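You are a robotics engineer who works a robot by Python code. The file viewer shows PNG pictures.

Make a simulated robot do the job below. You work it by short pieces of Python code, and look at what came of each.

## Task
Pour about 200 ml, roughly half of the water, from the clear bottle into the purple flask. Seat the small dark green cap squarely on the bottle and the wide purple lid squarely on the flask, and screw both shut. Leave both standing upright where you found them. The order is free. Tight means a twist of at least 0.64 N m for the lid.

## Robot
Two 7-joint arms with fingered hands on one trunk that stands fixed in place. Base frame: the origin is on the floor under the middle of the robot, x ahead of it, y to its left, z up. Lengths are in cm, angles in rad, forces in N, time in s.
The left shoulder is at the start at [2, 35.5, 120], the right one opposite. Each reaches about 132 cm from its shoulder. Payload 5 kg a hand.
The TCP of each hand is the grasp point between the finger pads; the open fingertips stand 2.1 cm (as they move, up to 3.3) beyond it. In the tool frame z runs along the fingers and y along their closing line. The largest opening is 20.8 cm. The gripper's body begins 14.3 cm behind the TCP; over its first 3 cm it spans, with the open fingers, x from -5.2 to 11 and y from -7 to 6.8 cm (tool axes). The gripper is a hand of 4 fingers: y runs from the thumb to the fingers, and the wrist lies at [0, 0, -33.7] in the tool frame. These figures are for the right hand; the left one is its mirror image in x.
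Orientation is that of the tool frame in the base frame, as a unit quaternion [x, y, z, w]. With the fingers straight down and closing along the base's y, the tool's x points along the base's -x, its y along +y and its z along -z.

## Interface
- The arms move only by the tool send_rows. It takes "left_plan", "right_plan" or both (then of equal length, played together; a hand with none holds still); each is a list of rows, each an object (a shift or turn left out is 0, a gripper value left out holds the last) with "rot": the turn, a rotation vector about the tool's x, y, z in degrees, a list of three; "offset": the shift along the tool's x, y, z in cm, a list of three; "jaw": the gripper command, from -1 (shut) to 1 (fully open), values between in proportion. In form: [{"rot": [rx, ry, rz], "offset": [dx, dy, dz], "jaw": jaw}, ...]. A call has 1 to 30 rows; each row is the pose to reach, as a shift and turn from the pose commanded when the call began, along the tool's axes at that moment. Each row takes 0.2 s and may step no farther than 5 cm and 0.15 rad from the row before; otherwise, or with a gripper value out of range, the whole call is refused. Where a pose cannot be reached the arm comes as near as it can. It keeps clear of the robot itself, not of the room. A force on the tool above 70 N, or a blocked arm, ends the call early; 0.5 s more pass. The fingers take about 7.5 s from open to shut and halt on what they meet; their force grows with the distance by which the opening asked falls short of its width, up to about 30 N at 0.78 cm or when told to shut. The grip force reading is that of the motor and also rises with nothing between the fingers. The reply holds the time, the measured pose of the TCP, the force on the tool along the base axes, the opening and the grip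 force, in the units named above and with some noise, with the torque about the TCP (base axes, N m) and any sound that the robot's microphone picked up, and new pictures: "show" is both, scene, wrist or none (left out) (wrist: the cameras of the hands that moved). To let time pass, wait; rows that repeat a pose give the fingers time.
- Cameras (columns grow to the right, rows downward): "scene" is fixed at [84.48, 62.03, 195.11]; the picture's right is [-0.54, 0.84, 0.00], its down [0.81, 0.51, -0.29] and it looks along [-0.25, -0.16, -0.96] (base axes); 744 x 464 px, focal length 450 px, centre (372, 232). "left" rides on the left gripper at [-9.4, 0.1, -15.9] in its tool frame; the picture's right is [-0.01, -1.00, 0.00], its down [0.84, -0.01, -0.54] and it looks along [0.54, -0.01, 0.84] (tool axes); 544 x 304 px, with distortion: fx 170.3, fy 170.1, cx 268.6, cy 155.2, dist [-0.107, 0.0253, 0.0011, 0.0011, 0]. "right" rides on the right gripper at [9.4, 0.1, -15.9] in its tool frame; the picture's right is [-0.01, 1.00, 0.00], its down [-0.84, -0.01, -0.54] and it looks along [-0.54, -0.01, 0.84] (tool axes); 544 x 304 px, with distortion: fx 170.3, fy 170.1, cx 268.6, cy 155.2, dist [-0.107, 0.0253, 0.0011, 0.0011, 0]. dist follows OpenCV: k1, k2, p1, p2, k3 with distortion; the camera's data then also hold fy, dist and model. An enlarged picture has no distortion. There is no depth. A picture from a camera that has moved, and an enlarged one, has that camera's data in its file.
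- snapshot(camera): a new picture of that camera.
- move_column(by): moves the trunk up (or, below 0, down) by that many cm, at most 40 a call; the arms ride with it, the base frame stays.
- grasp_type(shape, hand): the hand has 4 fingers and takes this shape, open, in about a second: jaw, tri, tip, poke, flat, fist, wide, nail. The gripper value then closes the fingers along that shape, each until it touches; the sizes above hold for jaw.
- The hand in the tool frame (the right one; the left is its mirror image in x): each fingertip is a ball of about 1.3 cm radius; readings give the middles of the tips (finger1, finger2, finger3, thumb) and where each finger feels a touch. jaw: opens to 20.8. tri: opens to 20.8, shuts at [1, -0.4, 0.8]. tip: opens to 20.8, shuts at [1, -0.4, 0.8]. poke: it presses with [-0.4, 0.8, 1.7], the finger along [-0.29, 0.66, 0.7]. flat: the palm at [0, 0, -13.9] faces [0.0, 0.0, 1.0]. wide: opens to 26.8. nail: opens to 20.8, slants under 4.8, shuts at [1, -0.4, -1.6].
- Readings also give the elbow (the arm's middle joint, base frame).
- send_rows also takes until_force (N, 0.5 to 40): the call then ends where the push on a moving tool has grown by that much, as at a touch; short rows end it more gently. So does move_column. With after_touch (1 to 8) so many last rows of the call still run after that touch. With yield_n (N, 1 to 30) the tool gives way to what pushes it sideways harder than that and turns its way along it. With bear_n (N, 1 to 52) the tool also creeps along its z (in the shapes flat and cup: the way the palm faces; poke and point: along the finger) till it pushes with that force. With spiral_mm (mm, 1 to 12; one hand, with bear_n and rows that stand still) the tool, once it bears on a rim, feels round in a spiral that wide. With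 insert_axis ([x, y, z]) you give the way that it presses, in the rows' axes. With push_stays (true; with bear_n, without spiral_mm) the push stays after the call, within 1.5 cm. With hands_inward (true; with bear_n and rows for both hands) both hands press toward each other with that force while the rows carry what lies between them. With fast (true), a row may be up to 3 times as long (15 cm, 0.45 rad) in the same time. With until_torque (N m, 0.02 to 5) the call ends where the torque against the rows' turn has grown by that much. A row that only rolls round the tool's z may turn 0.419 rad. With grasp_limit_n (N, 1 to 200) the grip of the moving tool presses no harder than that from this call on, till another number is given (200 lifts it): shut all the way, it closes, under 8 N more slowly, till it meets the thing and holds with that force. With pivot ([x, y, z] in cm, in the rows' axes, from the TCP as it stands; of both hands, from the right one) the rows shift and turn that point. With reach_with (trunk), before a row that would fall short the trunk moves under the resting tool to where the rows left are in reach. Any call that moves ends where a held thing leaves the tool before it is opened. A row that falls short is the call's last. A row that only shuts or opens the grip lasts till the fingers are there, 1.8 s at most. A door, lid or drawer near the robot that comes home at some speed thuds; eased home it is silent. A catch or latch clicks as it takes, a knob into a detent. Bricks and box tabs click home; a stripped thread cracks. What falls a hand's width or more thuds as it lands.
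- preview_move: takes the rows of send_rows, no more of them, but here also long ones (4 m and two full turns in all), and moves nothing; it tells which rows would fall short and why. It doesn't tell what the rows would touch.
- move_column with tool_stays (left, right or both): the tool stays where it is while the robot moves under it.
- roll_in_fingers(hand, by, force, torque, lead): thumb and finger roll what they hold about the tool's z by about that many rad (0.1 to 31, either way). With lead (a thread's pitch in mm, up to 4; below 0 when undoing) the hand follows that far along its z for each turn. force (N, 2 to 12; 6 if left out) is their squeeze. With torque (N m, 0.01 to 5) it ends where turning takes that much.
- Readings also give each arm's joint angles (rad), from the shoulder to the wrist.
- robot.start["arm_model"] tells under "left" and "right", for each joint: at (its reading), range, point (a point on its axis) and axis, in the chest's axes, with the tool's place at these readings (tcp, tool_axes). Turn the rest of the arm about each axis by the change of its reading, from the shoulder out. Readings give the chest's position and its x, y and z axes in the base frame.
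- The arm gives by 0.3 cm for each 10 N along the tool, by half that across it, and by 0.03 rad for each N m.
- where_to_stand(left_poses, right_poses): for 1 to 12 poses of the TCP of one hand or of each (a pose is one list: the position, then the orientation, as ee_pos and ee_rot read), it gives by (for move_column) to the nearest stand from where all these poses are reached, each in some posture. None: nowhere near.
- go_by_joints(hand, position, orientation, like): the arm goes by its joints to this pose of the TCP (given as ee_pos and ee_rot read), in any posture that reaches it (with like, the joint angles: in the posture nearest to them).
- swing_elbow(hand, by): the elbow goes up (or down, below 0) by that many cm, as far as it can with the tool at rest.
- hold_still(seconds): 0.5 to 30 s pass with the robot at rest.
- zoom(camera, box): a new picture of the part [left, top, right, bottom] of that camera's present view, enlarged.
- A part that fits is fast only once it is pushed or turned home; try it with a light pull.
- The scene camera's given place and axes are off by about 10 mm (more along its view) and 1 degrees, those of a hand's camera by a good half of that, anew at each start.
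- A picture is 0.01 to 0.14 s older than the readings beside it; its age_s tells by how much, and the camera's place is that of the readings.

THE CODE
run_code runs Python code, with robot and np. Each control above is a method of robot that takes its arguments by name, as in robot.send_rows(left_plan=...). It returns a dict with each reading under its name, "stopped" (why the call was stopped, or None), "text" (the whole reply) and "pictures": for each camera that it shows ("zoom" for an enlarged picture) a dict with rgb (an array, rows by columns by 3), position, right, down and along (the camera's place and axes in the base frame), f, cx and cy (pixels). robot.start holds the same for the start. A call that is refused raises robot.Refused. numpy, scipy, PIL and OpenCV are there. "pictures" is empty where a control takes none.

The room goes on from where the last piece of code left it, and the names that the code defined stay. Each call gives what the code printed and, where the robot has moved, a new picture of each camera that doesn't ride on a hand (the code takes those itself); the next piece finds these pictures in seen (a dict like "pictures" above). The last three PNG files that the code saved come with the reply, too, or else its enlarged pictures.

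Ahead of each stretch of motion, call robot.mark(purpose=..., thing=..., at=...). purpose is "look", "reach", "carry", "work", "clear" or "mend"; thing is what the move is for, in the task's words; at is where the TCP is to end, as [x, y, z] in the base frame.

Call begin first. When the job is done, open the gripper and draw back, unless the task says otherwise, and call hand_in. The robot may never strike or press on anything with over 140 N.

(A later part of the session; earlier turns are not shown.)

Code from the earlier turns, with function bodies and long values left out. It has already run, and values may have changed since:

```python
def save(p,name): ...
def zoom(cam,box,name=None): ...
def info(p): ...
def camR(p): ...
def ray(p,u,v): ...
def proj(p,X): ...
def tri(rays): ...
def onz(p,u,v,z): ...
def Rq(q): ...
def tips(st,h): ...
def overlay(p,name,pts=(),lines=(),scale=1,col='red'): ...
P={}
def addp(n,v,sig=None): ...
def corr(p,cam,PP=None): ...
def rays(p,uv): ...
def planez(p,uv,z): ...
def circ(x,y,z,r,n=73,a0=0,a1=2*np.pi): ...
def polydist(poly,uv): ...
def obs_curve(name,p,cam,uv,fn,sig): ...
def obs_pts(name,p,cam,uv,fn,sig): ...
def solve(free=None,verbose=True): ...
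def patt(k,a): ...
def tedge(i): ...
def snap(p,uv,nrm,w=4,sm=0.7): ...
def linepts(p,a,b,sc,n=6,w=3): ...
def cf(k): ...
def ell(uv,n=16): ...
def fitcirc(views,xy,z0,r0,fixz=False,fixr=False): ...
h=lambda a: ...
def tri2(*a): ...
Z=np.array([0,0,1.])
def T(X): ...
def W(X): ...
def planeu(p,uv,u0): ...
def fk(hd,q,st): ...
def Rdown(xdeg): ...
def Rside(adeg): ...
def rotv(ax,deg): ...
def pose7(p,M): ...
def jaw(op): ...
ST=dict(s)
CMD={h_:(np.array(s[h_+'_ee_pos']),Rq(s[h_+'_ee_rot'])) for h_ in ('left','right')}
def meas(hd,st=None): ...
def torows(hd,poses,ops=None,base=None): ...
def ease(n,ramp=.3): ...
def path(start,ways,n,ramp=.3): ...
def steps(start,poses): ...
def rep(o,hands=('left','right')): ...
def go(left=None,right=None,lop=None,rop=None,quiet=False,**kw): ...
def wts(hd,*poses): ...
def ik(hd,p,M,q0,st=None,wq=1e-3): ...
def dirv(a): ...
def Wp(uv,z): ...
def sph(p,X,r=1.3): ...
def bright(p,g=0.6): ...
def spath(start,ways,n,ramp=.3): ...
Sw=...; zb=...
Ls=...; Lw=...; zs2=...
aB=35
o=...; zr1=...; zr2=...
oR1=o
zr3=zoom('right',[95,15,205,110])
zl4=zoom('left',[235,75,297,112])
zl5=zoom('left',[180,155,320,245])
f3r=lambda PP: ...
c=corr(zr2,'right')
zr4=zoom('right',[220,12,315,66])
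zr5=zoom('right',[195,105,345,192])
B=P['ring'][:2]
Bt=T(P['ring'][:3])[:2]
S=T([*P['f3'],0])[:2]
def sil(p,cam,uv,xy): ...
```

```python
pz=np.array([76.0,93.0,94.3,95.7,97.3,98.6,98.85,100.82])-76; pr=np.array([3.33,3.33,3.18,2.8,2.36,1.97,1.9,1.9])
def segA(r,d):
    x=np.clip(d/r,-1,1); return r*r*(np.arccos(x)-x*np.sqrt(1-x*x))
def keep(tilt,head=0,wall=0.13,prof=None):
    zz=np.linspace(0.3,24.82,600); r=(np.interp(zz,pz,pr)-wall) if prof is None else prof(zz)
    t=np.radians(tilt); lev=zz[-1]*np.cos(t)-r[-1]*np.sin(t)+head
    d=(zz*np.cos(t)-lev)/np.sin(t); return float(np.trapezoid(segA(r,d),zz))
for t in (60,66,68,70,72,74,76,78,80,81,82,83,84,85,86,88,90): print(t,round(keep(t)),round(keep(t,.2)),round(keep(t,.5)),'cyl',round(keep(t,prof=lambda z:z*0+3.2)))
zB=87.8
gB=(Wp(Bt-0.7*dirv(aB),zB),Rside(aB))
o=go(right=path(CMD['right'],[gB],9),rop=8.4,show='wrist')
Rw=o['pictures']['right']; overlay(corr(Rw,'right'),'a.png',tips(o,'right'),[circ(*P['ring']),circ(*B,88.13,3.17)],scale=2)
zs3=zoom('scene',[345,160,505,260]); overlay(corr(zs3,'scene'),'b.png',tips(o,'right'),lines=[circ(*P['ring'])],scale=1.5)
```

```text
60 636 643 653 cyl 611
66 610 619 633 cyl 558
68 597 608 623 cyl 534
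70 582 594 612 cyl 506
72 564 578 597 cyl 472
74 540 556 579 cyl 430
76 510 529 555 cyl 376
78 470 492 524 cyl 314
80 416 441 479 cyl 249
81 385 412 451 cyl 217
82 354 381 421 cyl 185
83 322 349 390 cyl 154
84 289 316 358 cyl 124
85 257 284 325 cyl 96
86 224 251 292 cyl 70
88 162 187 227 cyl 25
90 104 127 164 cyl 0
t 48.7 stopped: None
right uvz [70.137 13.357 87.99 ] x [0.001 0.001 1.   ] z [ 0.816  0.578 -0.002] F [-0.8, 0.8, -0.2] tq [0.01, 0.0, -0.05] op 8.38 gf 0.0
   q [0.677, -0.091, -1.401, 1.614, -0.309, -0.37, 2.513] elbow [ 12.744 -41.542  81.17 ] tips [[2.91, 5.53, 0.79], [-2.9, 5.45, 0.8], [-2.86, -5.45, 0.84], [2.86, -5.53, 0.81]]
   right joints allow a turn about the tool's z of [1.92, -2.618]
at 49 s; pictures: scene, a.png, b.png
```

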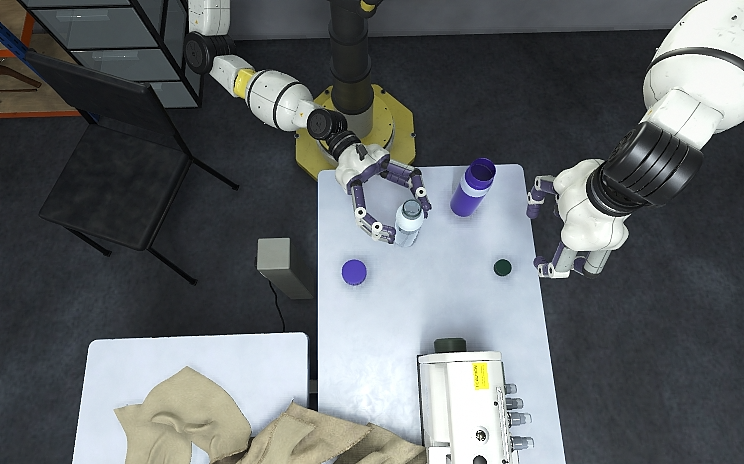

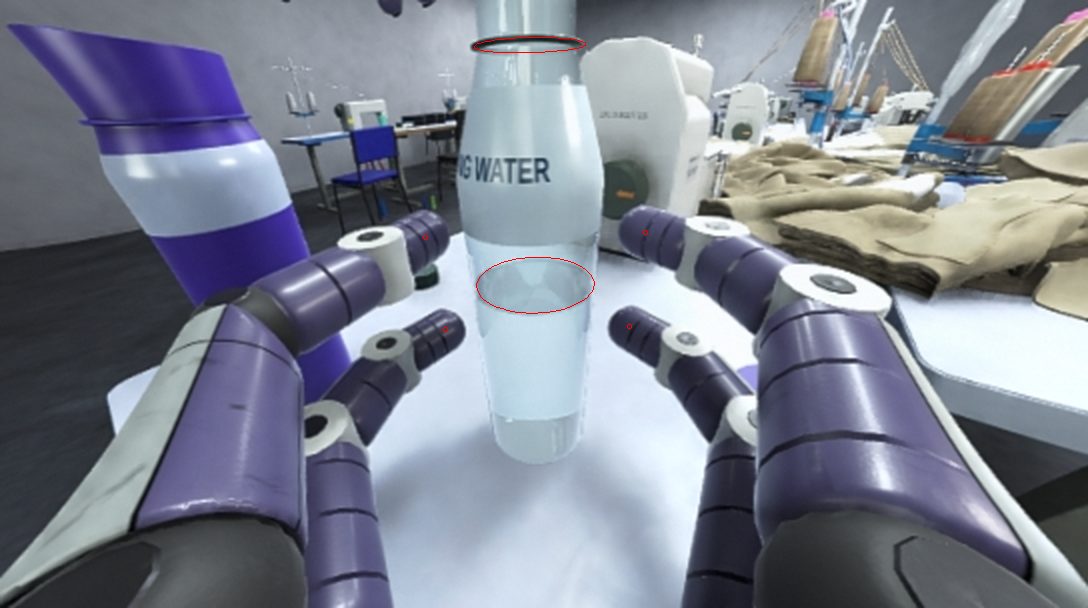

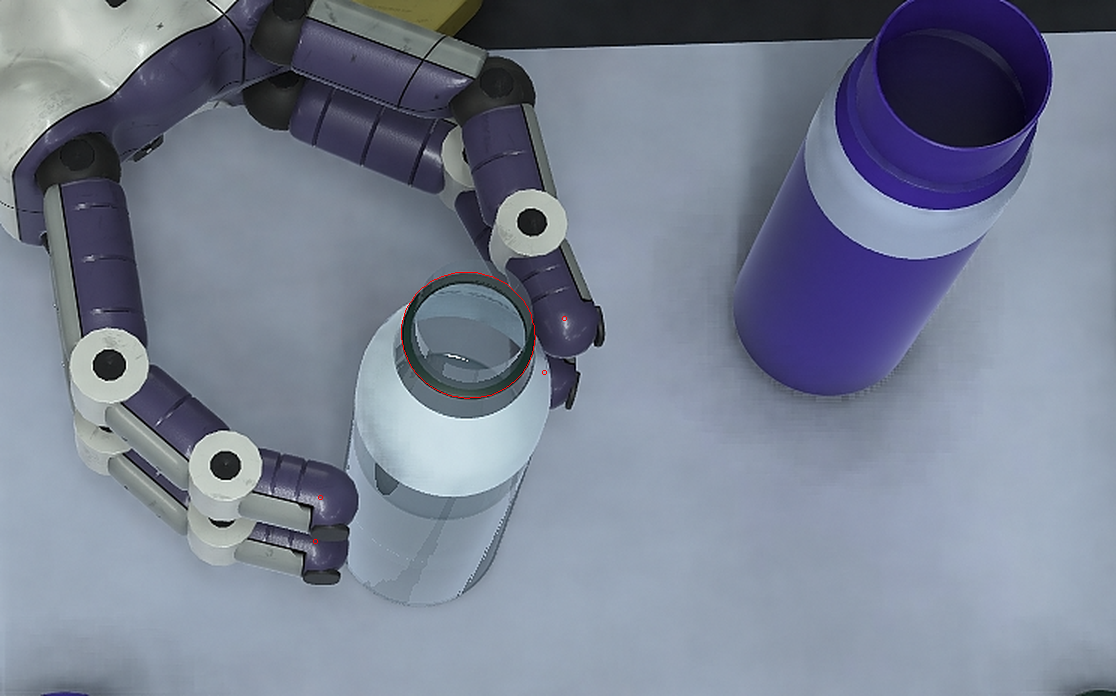

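```python
o=go(right=[gB]*4,rop=0,show='wrist'); oG=o
Rw=o['pictures']['right']; overlay(corr(Rw,'right'),'a.png',tips(o,'right'),[circ(*P['ring']),circ(*B,88.13,3.17)],scale=2)
zs4=zoom('scene',[345,160,505,260]); overlay(corr(zs4,'scene'),'b.png',tips(o,'right'),lines=[circ(*P['ring'])],scale=1.5)
zrg=zoom('right',[220,0,315,54]); overlay(corr(zrg,'right'),'c.png',lines=[circ(*P['ring'])],scale=2); RwG=Rw
```

```text
t 50.6 stopped: None
right uvz [70.132 13.384 88.02 ] x [0.004 0.004 1.   ] z [ 0.816  0.578 -0.006] F [-0.8, 0.5, 0.7] tq [0.02, -0.03, 0.02] op 5.94 gf 29.7
   q [0.677, -0.093, -1.401, 1.614, -0.309, -0.37, 2.513] elbow [ 12.625 -41.909  81.02 ] tips [[2.88, 4.29, 0.76], [-2.89, 4.16, 0.87], [-2.9, -4.09, 0.74], [2.93, -4.15, 0.88]]
   left_mean force [0.14, -0.24, 0.04]
   right_mean force [-0.69, 0.27, 0.18]
   right_touch [[3.02, 3.3, 0.86], [-2.81, 3.32, 0.88], [-2.98, -3.18, 0.61], [2.95, -3.09, 0.57]]
   right joints allow a turn about the tool's z of [1.92, -2.618]
at 51 s; pictures: scene, a.png, b.png, c.png
```

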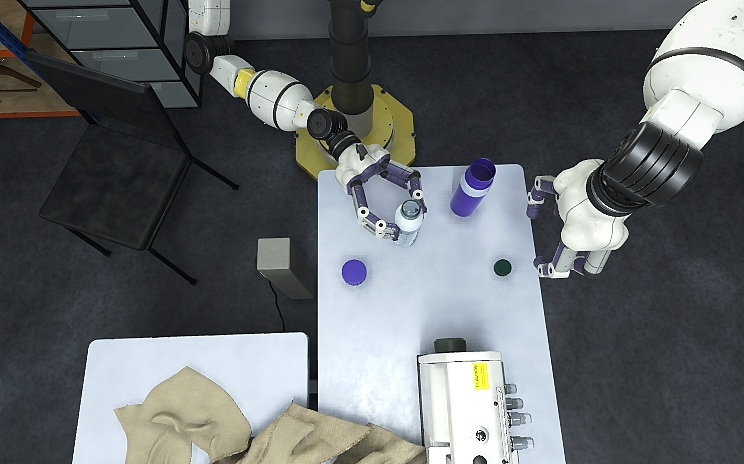

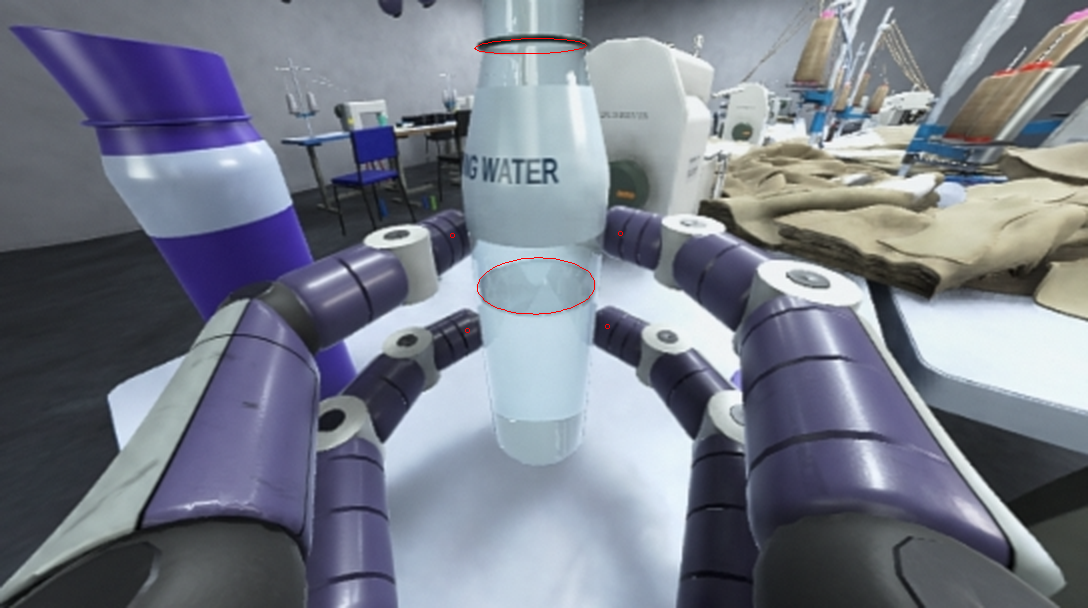

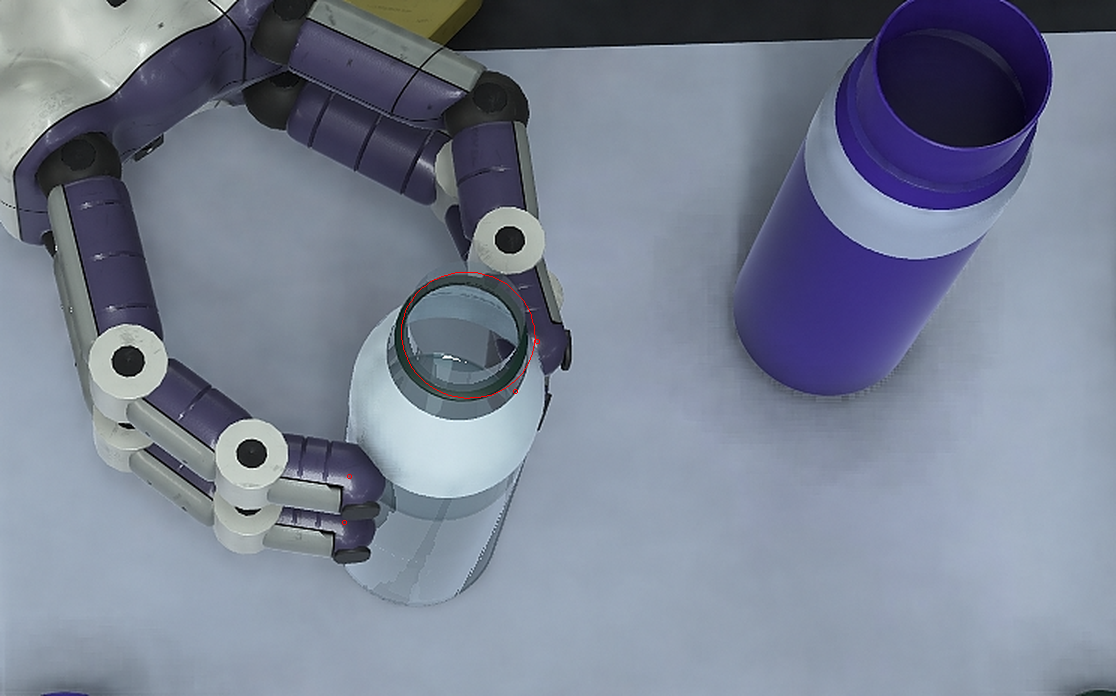

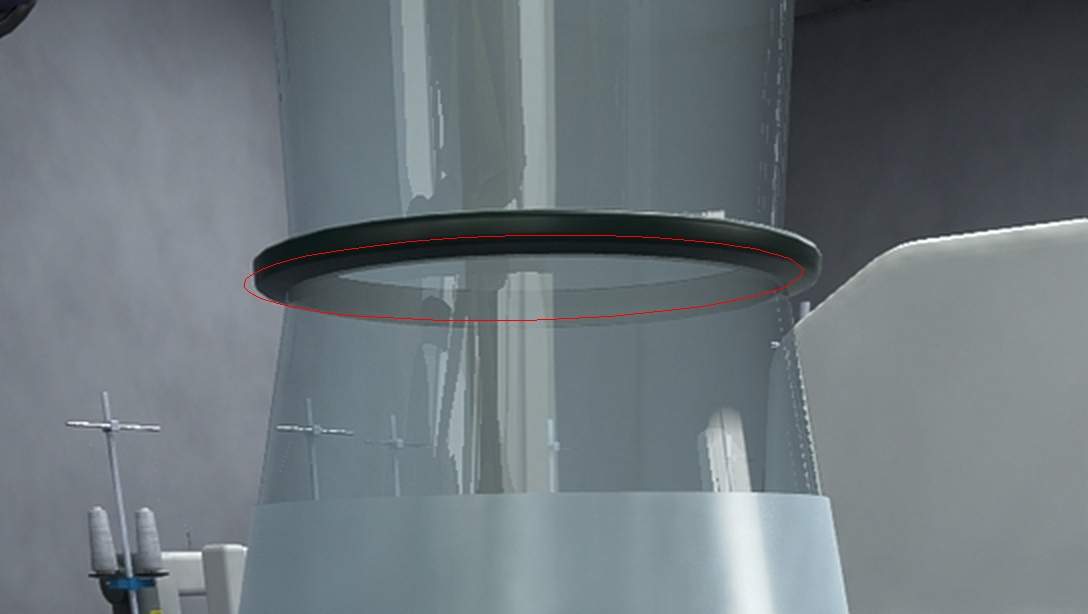

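```python
pG,MG=meas('right',oG); MG=Rside(aB+0.3)@rotv([0,1,0],-0.2); CMD['right']=(pG,MG)
Ld=W([*dirv(aB+90),0]); Dd=W([*dirv(aB),0]); Sw3=np.array([*P['f3'],99.85])
lipT=np.array([12.8,-1.9+0.1,0.8])
def pourpose(t,back=0.8,hgt=None):
    M_=rotv(Dd,-t)@MG
    if hgt is None: hgt=np.interp(t,[72,80,88],[1.9,1.5,1.3])
    lip=Sw3-back*Ld+hgt*Z
    return lip-M_@lipT,M_
robot.mark(purpose='work',thing='water from the clear bottle into the purple flask',at=[float(a) for a in pourpose(87)[0]])
p72=pourpose(72)
ways=[(pG+[0,0,2.5],MG),(pG+0.45*(p72[0]-pG)*[1,1,0]+[0,0,9],rotv(Dd,-35)@MG),p72]
pl=path(CMD['right'],ways,24); print(steps(CMD['right'],pl))
def bottle_clear(p,M_):
    zz=np.linspace(0,24.82,60); r=np.interp(zz,pz,pr); r[np.abs(zz-22.8)<.3]=2.2; a=np.linspace(0,2*np.pi,36)
    pts=np.stack([np.repeat(zz-12.02,36),np.outer(r,np.cos(a)).ravel()+.05,np.outer(r,np.sin(a)).ravel()+.8],1)@M_.T+p
    rr=np.linalg.norm(pts[:,:2]-Sw3[:2],axis=1)
    d=np.minimum(np.hypot(np.maximum(rr-3.05,0),np.maximum(pts[:,2]-99.85,0)),np.hypot(np.maximum(rr-3.75,0),np.maximum(pts[:,2]-97,0)))
    return round(float(d.min()),2),round(float(pts[:,2].min()-76),2)
print([bottle_clear(*a) for a in pl],[bottle_clear(*pourpose(t)) for t in (76,80,84,88)])
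pv=robot.preview_move(right_plan=torows('right',pl+[pourpose(t) for t in (80,88,95)]))['text']; print(pv)
def pourlook():
    p,M_=meas('right'); print('tilt',round(float(np.degrees(np.arccos((M_@MG.T@Z)[2]))),2),'lip',T(p+M_@lipT),'S',S)
    a=zoom('scene',[400,135,520,210]); overlay(corr(a,'scene'),'a.png',[p+M_@lipT],scale=1.5)
    b=robot.snapshot(camera='right')['pictures']['right']; overlay(corr(b,'right'),'b.png',scale=2)
    c=zoom('left',[140,150,260,230]); overlay(bright(corr(c,'left'),.8),'c.png',[p+M_@lipT],scale=2)
    return a,b,c
if pv.startswith('every'):
    o=go(right=pl)
    if not o['stopped']:
        o=robot.hold_still(seconds=3); ST.update(o); rep(o,['right'])
    pics72=pourlook()
```

```text
(np.float64(0.99), 0.096)
[(12.06, 0.2), (12.06, 0.85), (12.06, 1.84), (12.05, 2.79), (11.89, 3.67), (11.53, 4.5), (11.0, 5.27), (10.38, 5.99), (9.7, 6.7), (9.0, 7.44), (8.22, 8.2), (7.42, 8.96), (6.72, 9.7), (6.04, 10.47), (5.36, 11.28), (4.69, 12.12), (4.02, 12.98), (3.34, 13.84), (2.68, 14.64), (2.09, 15.35), (1.56, 15.92), (1.16, 16.34), (0.9, 16.6), (0.81, 16.68)] [(0.85, 18.12), (0.8, 19.59), (0.84, 21.2), (0.88, 22.82)]
every row is in reach
right fingertips at the last pose, as now bent (base frame): [[43.4, 57.6, 107.9], [48.8, 55.5, 108.3], [49.5, 55.1, 100.0], [44.1, 57.3, 99.5]]
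t 55.9 stopped: None
right uvz [69.63  19.541 99.32 ] x [-0.539  0.784  0.309] z [ 0.823  0.568 -0.005] F [0.5, -0.8, -4.4] tq [0.0, 0.18, 0.03] op 5.94 gf 29.9
   q [1.248, -0.218, -1.749, 1.689, -0.387, -0.742, 1.972] elbow [ 28.023 -44.397 103.85 ] tips [[2.9, 4.23, 0.84], [-2.89, 4.16, 0.87], [-2.9, -4.09, 0.74], [3.03, -4.08, 0.79]]
   right_touch [[2.92, 3.27, 0.87], [-2.95, 3.32, 0.84], [-2.99, -3.2, 0.61], [2.9, -3.11, 0.62]]
   right joints allow a turn about the tool's z of [2.269, -0.524]
t 58.9 stopped: None
right uvz [69.661 19.568 99.29 ] x [-0.539  0.784  0.309] z [ 0.823  0.568 -0.005] F [-0.3, 0.6, -3.7] tq [0.03, 0.2, 0.0] op 5.95 gf 29.8
   q [1.248, -0.218, -1.749, 1.688, -0.387, -0.742, 1.972] elbow [ 28.023 -44.397 103.85 ] tips [[2.9, 4.23, 0.84], [-2.89, 4.16, 0.87], [-2.95, -4.15, 0.84], [3.03, -4.08, 0.79]]
   left_mean force [0.06, 0.06, -0.11]
   right_mean force [-0.1, -0.14, -3.92]
   right_touch [[3.03, 3.26, 0.89], [-2.91, 3.32, 0.85], [-2.95, -3.25, 0.58], [2.93, -3.22, 0.64]]
tilt 72.0 lip [ 63.103  30.509 101.529] S [62.453 31.013]
at 59 s; pictures: scene, a.png, b.png, c.png
```

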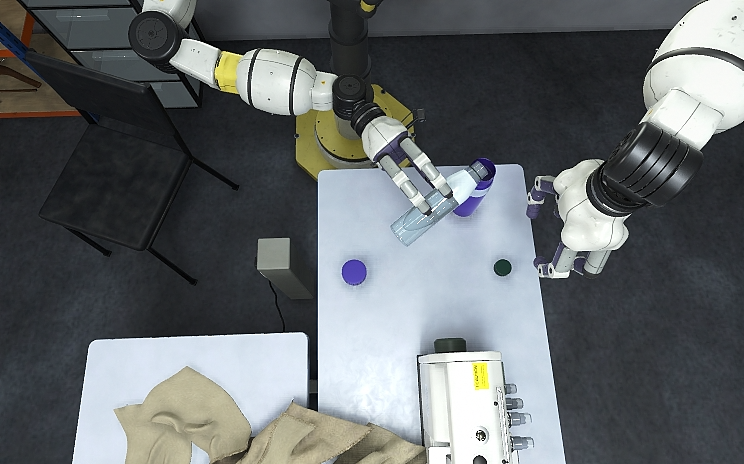

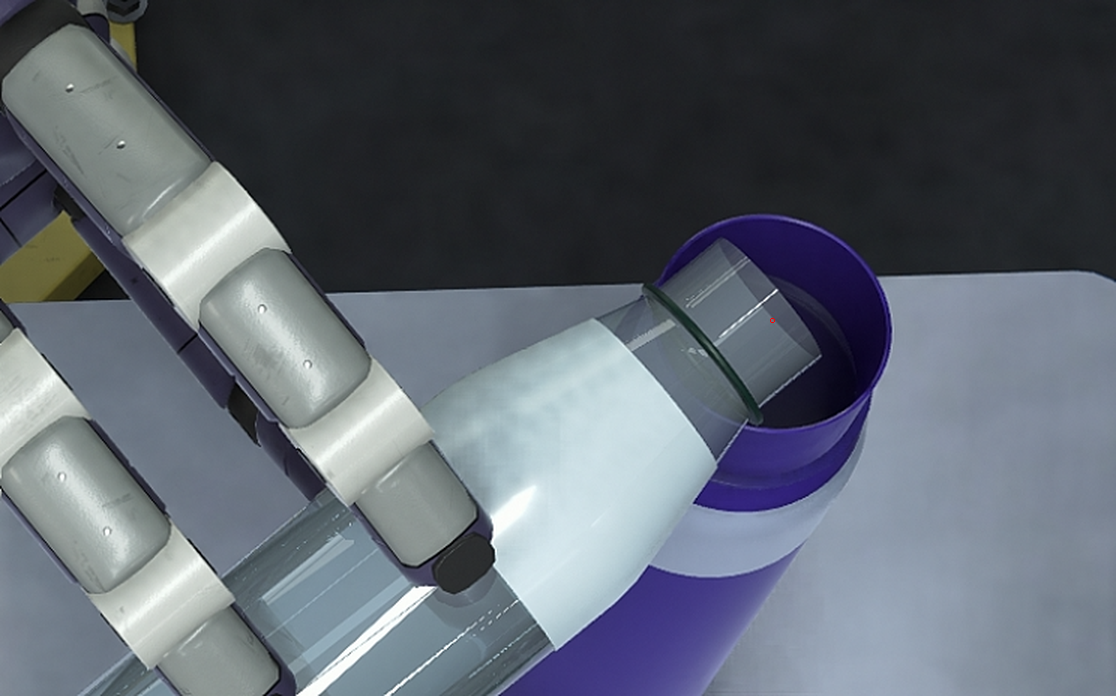

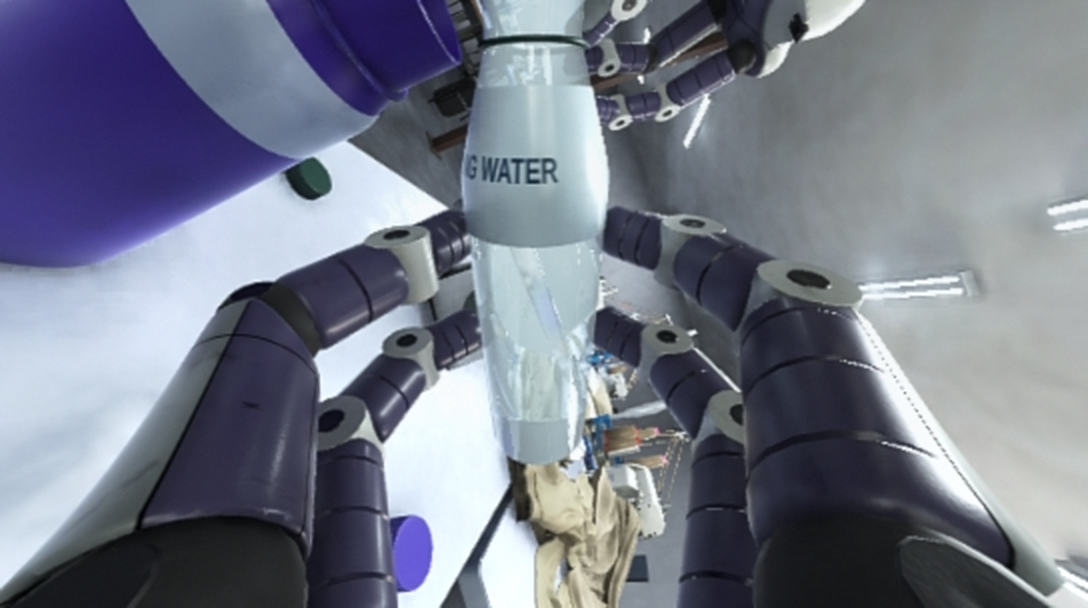

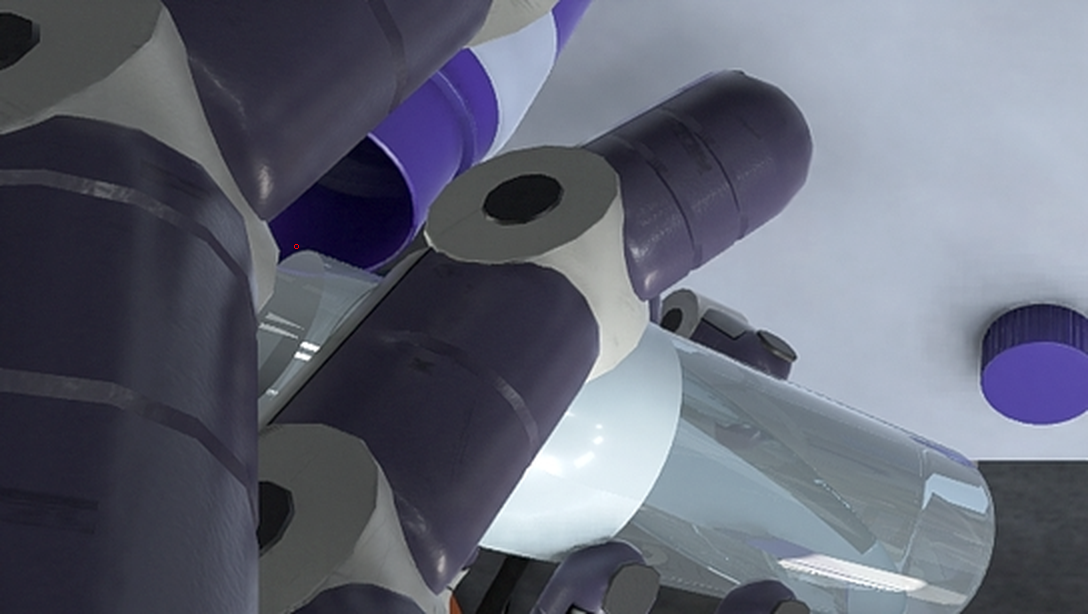

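```python
def tiltto(t0,t1,n,hold=0):
    ts=t0+(t1-t0)*ease(n,.25); pl=[pourpose(t) for t in ts]; return go(right=pl+[pl[-1]]*hold)
o=tiltto(72,81.5,12,6)
pics81=pourlook()
```

```text
t 62.5 stopped: None
right uvz [ 69.849  19.524 101.04 ] x [-0.561  0.814  0.149] z [ 0.823  0.568 -0.003] F [-0.2, 0.1, -3.3] tq [0.02, 0.13, -0.02] op 5.92 gf 29.9
   q [1.33, -0.232, -1.782, 1.696, -0.377, -0.77, 1.89] elbow [ 29.065 -44.628 107.67 ] tips [[2.9, 4.23, 0.84], [-2.89, 4.16, 0.87], [-2.91, -4.12, 0.71], [3.03, -4.08, 0.79]]
   left_mean force [0.01, -0.11, -0.21]
   right_mean force [-0.15, 0.31, -4.14]
   right_touch [[3.0, 3.35, 0.87], [-2.86, 3.3, 0.91], [-3.0, -3.26, 0.58], [2.98, -3.06, 0.59]]
   right joints allow a turn about the tool's z of [2.094, -0.349]
tilt 81.46 lip [ 63.168  30.618 101.159] S [62.453 31.013]
at 63 s; pictures: scene, a.png, b.png, c.png
```

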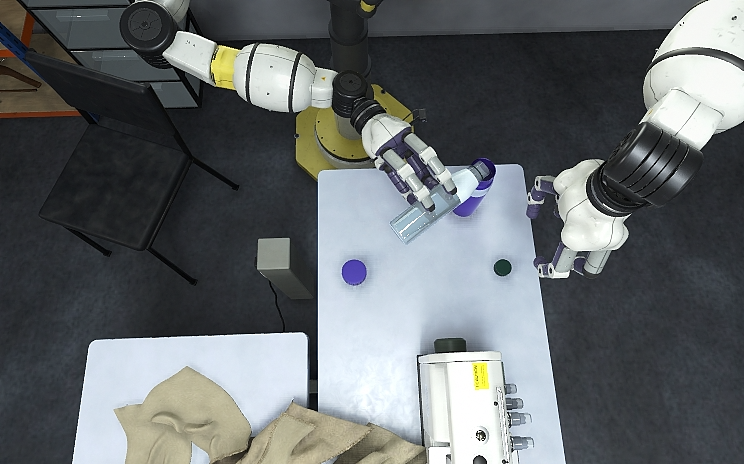

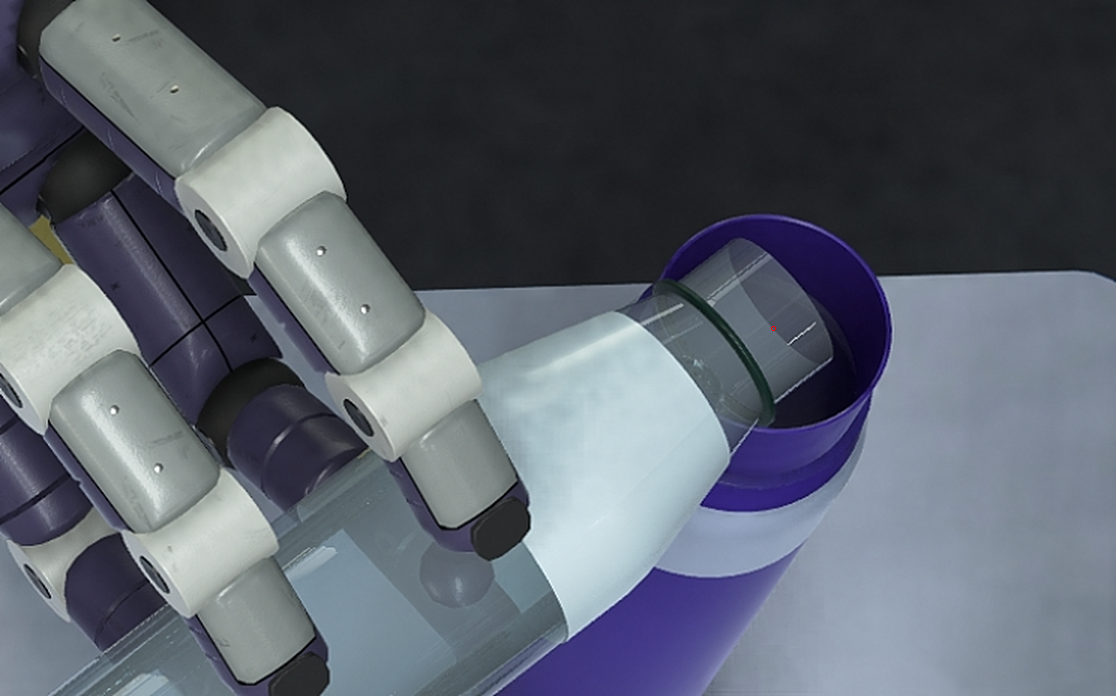

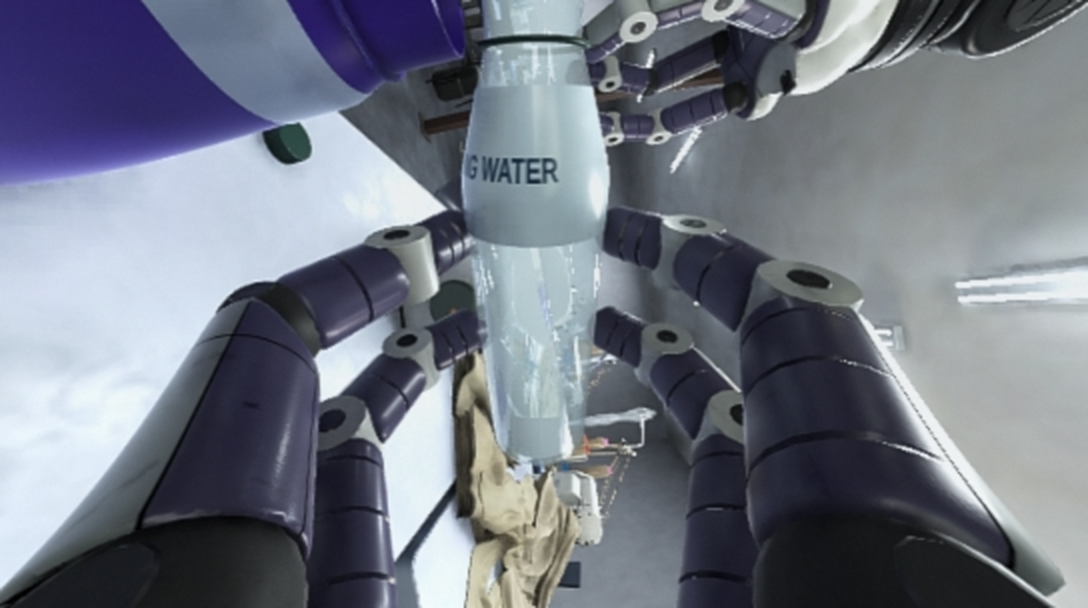

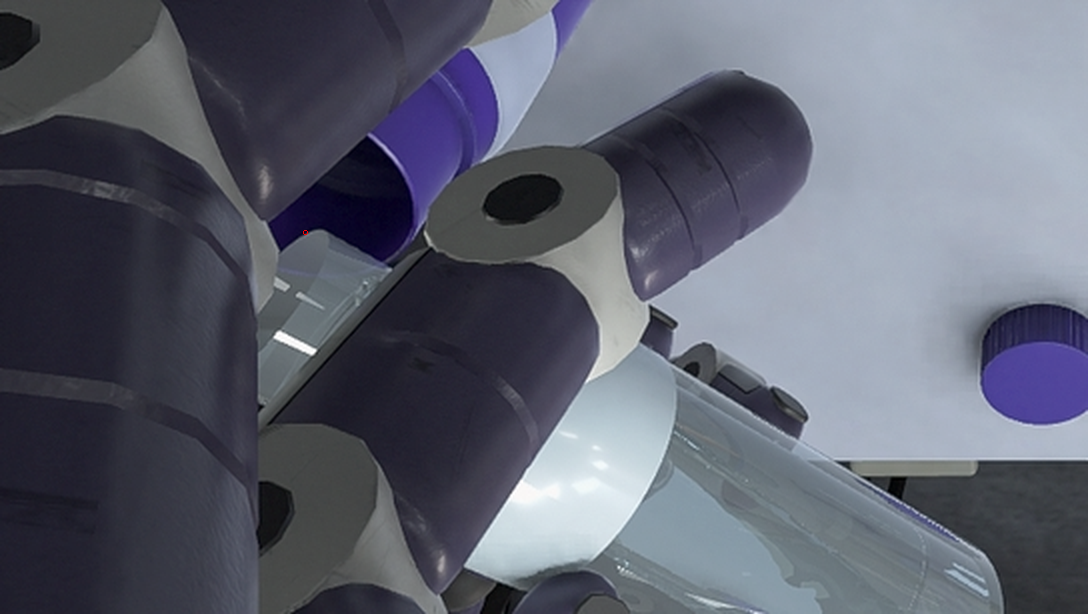

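```python
o=tiltto(81.5,86,15,2)
pics86=pourlook()
o=robot.hold_still(seconds=3); ST.update(o); rep(o,['right'])
a=zoom('scene',[400,135,520,210]); overlay(corr(a,'scene'),'b.png',scale=1.5)
```

```text
t 66.0 stopped: None
right uvz [ 69.779  19.475 101.94 ] x [-0.564  0.822  0.071] z [ 0.824  0.566 -0.005] F [2.0, 0.5, -4.0] tq [0.02, 0.08, 0.03] op 5.92 gf 29.8
   q [1.381, -0.239, -1.799, 1.705, -0.36, -0.789, 1.854] elbow [ 29.757 -44.788 109.72 ] tips [[2.9, 4.23, 0.84], [-2.89, 4.16, 0.87], [-2.91, -4.12, 0.71], [3.03, -4.08, 0.79]]
   left_mean force [-0.08, 0.47, 0.17]
   right_mean force [-0.08, 0.23, -3.84]
   right_touch [[3.05, 3.35, 0.9], [-2.93, 3.29, 0.84], [-2.97, -3.23, 0.65], [2.91, -3.13, 0.61]]
   right joints allow a turn about the tool's z of [2.094, -0.349]
tilt 85.93 lip [ 63.134  30.555 101.05 ] S [62.453 31.013]
t 70.4 stopped: None
right uvz [ 69.771  19.481 101.99 ] x [-0.564  0.822  0.071] z [ 0.824  0.566 -0.005] F [0.7, -0.3, -3.9] tq [-0.04, 0.09, 0.02] op 5.92 gf 29.4
   q [1.381, -0.239, -1.798, 1.705, -0.358, -0.789, 1.854] elbow [ 29.757 -44.788 109.72 ] tips [[2.9, 4.23, 0.84], [-2.89, 4.16, 0.87], [-2.91, -4.12, 0.71], [3.03, -4.08, 0.79]]
   left_mean force [0.18, -0.01, 0.01]
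   right_mean force [-0.01, -0.1, -3.33]
   right_touch [[2.95, 3.34, 0.9], [-2.84, 3.3, 0.89], [-2.98, -3.19, 0.59], [2.84, -3.13, 0.65]]
at 71 s; pictures: scene, a.png, c.png, b.png
```

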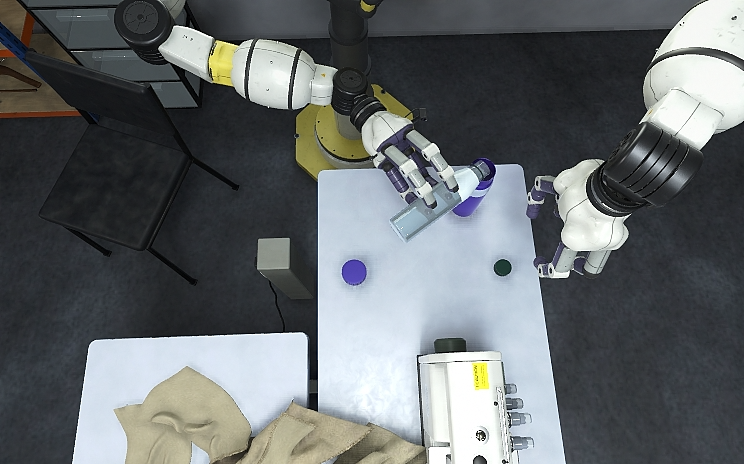

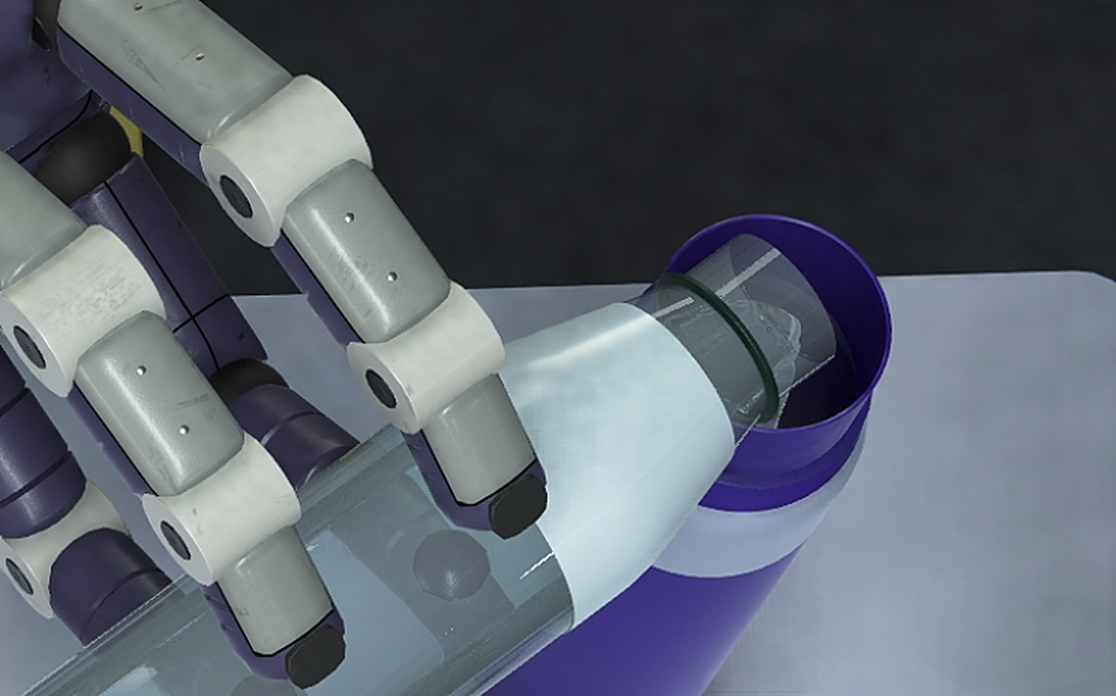

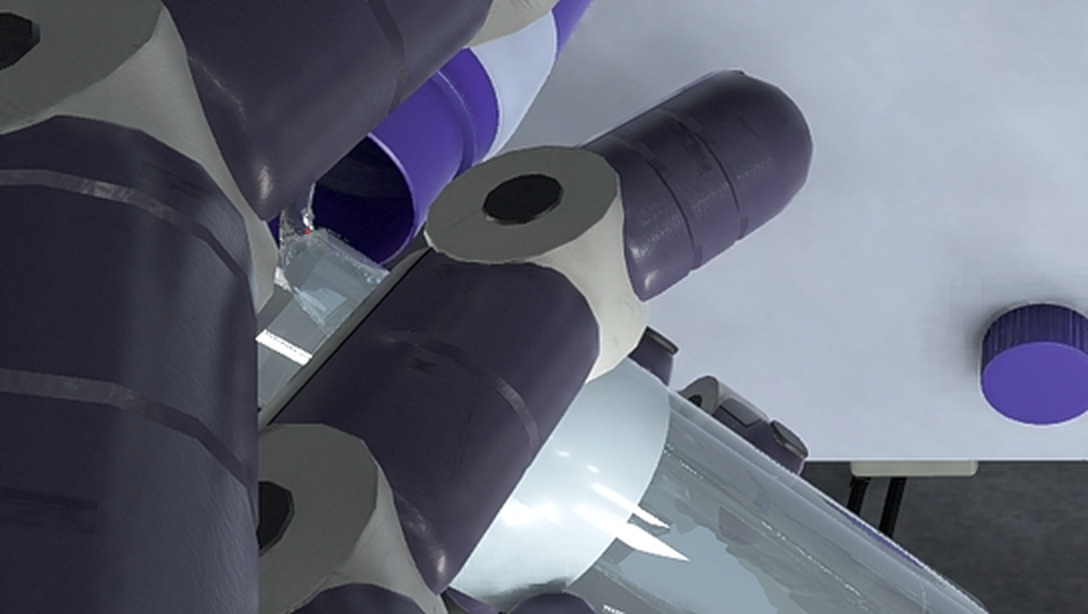

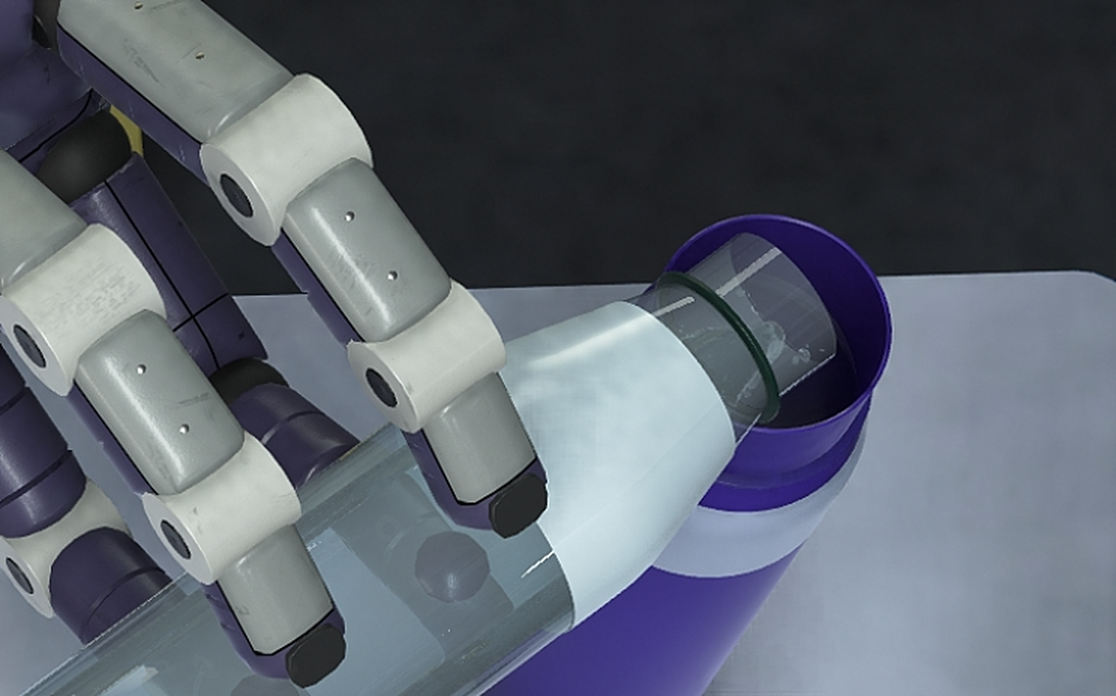

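```python
o=tiltto(86,88.7,10,0)
o=robot.hold_still(seconds=2); ST.update(o); print(o['time'],o['right_mean force'])
o=robot.hold_still(seconds=3); ST.update(o); rep(o,['right'])
pics88=pourlook()
```

```text
t 75.6 stopped: None
right uvz [ 69.736  19.553 102.51 ] x [-0.566  0.824  0.025] z [ 0.824  0.566 -0.007] F [-0.4, -0.5, -2.2] tq [0.02, 0.06, 0.03] op 5.92 gf 29.5
   q [1.408, -0.244, -1.805, 1.709, -0.346, -0.796, 1.824] elbow [ 29.814 -44.281 111.25 ] tips [[2.9, 4.23, 0.84], [-2.89, 4.16, 0.87], [-2.91, -4.12, 0.71], [3.03, -4.08, 0.79]]
   right_touch [[2.98, 3.27, 0.93], [-2.89, 3.28, 0.86], [-2.96, -3.23, 0.6], [2.82, -3.11, 0.58]]
   right joints allow a turn about the tool's z of [2.094, -0.175]
77.7 [-0.07, 0.18, -2.63]
t 80.8 stopped: None
right uvz [ 69.742  19.562 102.5  ] x [-0.566  0.824  0.022] z [ 0.824  0.566 -0.004] F [0.4, 0.5, -2.4] tq [0.03, 0.01, 0.03] op 5.92 gf 30.0
   q [1.408, -0.244, -1.805, 1.709, -0.344, -0.796, 1.824] elbow [ 29.794 -44.486 111.4  ] tips [[2.9, 4.23, 0.84], [-2.89, 4.16, 0.87], [-2.91, -4.12, 0.71], [3.03, -4.08, 0.79]]
   left_mean force [0.1, 0.15, -0.13]
   right_mean force [0.04, 0.01, -2.28]
   right_touch [[2.98, 3.32, 0.84], [-2.87, 3.35, 0.84], [-3.07, -3.2, 0.59], [3.01, -3.02, 0.66]]
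tilt 88.72 lip [ 63.129  30.593 100.982] S [62.453 31.013]
at 82 s; pictures: scene, a.png, b.png, c.png
```

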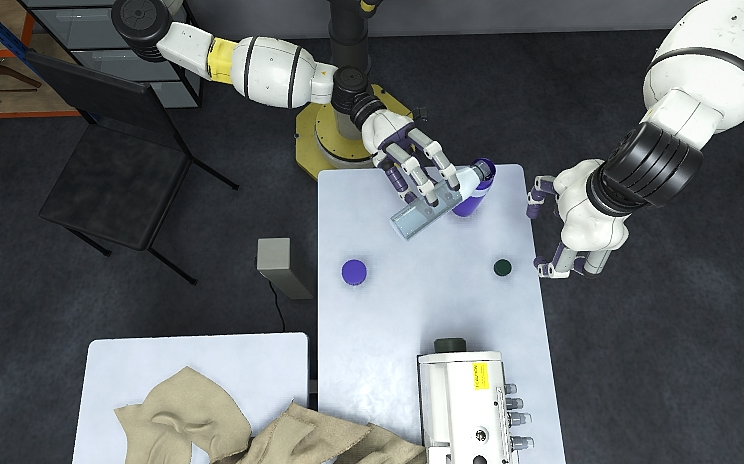

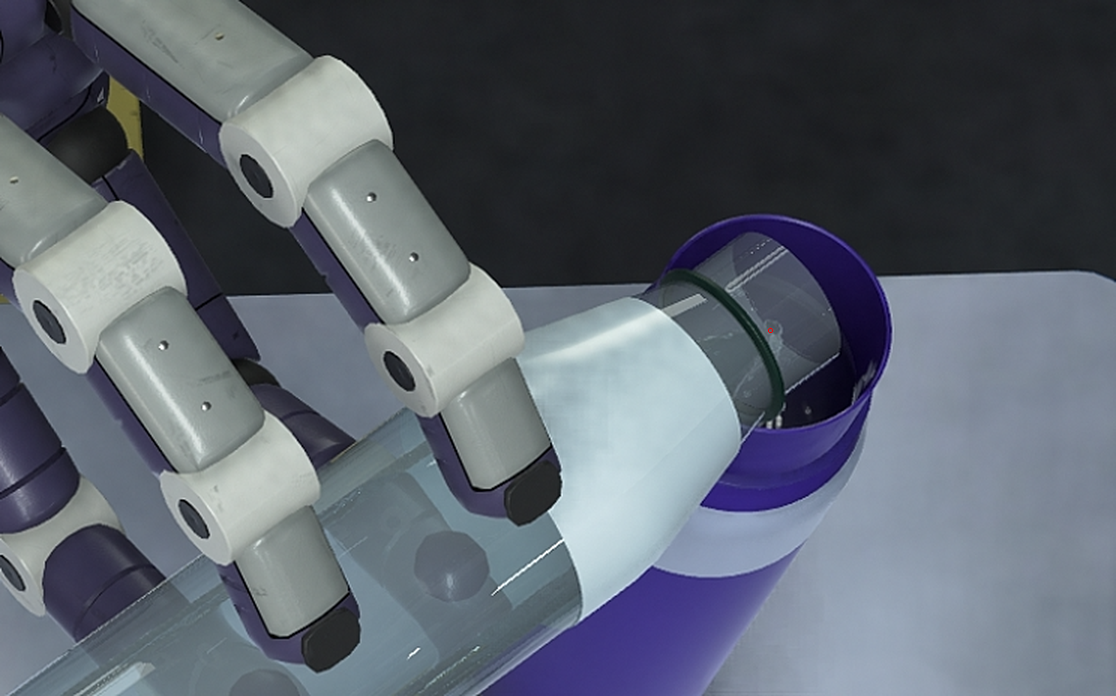

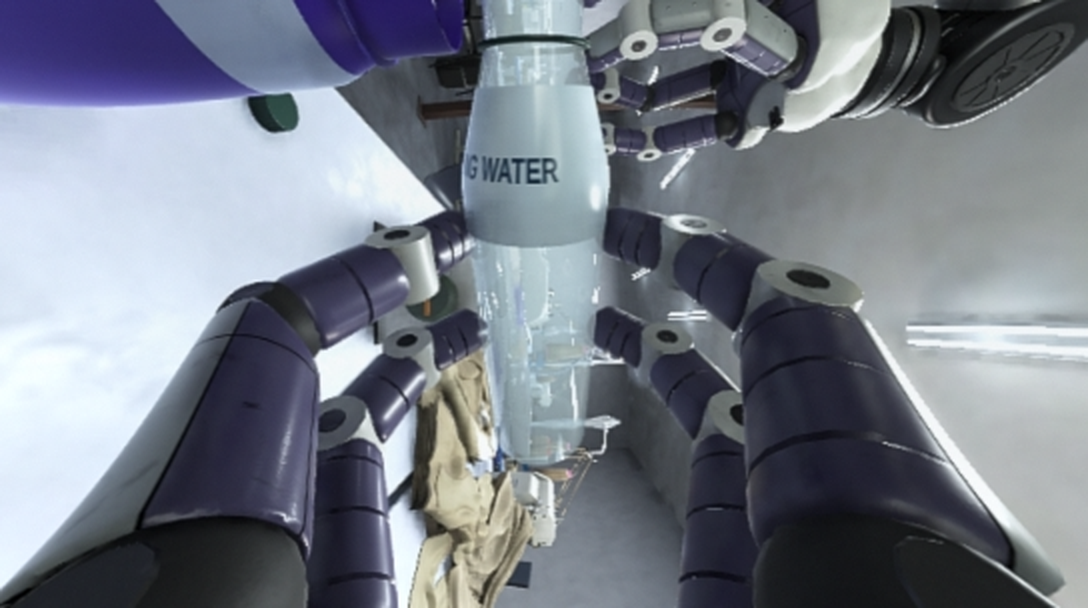

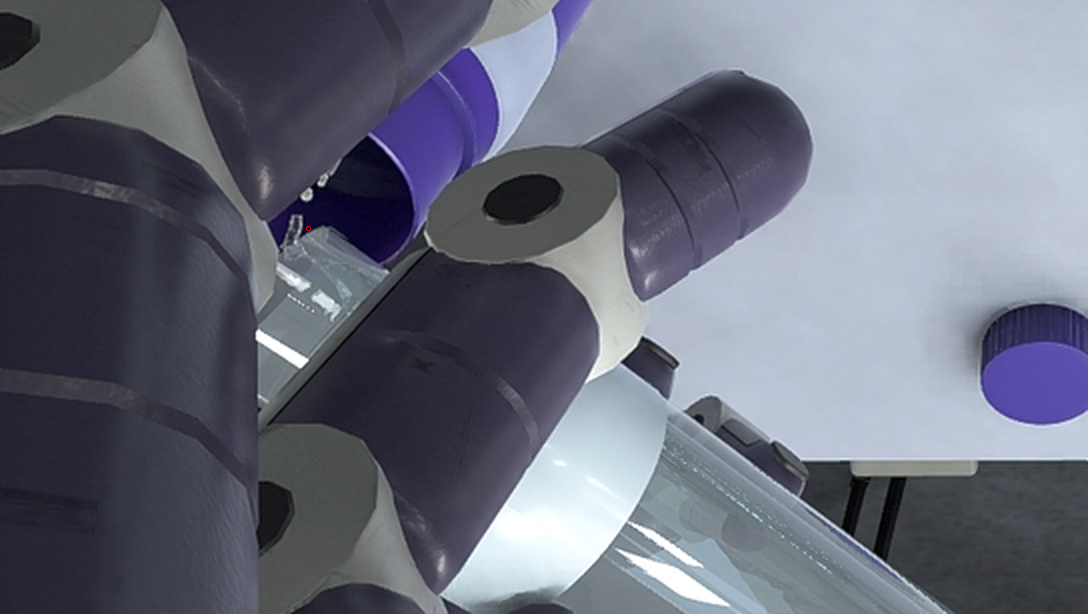

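```python
o=tiltto(88.7,89.3,3,0)
o=robot.hold_still(seconds=3); ST.update(o); print(o['time'],o['right_mean force'])
o=tiltto(89.3,76,9,0)
o=robot.hold_still(seconds=4); ST.update(o); rep(o,['right'])
pics76=pourlook()
```

```text
t 85.4 stopped: None
right uvz [ 69.804  19.494 102.52 ] x [-0.567  0.823  0.012] z [ 0.823  0.567 -0.006] F [0.5, -1.1, -1.3] tq [-0.03, 0.05, -0.01] op 5.92 gf 29.7
   q [1.414, -0.246, -1.806, 1.71, -0.342, -0.798, 1.817] elbow [ 30.082 -44.332 111.82 ] tips [[2.97, 4.36, 0.76], [-2.89, 4.16, 0.87], [-2.91, -4.12, 0.71], [3.03, -4.08, 0.79]]
   right_touch [[2.95, 3.29, 0.96], [-2.9, 3.3, 0.86], [-2.98, -3.23, 0.58], [2.94, -3.09, 0.59]]
   right joints allow a turn about the tool's z of [2.094, -0.175]
88.5 [-0.1, 0.09, -1.92]
t 90.8 stopped: None
right uvz [69.661 19.532 99.95 ] x [-0.55  0.8   0.24] z [ 0.824  0.566 -0.   ] F [0.1, 0.5, -1.3] tq [0.03, 0.07, 0.02] op 5.92 gf 30.2
   q [1.286, -0.227, -1.772, 1.689, -0.394, -0.757, 1.953] elbow [ 28.476 -44.515 105.07 ] tips [[2.97, 4.36, 0.76], [-2.89, 4.16, 0.87], [-2.91, -4.12, 0.71], [3.07, -4.0, 0.71]]
   right_touch [[3.01, 3.29, 0.81], [-2.95, 3.27, 0.97], [-3.02, -3.12, 0.56], [2.85, -3.15, 0.66]]
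   right joints allow a turn about the tool's z of [2.269, -0.349]
t 94.8 stopped: None
right uvz [69.655 19.524 99.98 ] x [-0.551  0.8    0.238] z [0.823 0.568 0.   ] F [-0.5, -0.8, -2.5] tq [0.04, 0.12, -0.01] op 5.92 gf 30.3
   q [1.288, -0.227, -1.772, 1.689, -0.393, -0.757, 1.951] elbow [ 28.669 -44.429 105.77 ] tips [[2.97, 4.36, 0.76], [-2.89, 4.16, 0.87], [-2.91, -4.12, 0.71], [3.07, -4.0, 0.71]]
   left_mean force [0.04, -0.09, 0.02]
   right_mean force [0.0, -0.02, -2.03]
   right_touch [[3.01, 3.28, 0.93], [-2.89, 3.3, 0.84], [-3.0, -3.15, 0.62], [2.9, -3.16, 0.64]]
tilt 76.21 lip [ 63.015  30.566 101.284] S [62.453 31.013]
at 95 s; pictures: scene, a.png, b.png, c.png
```

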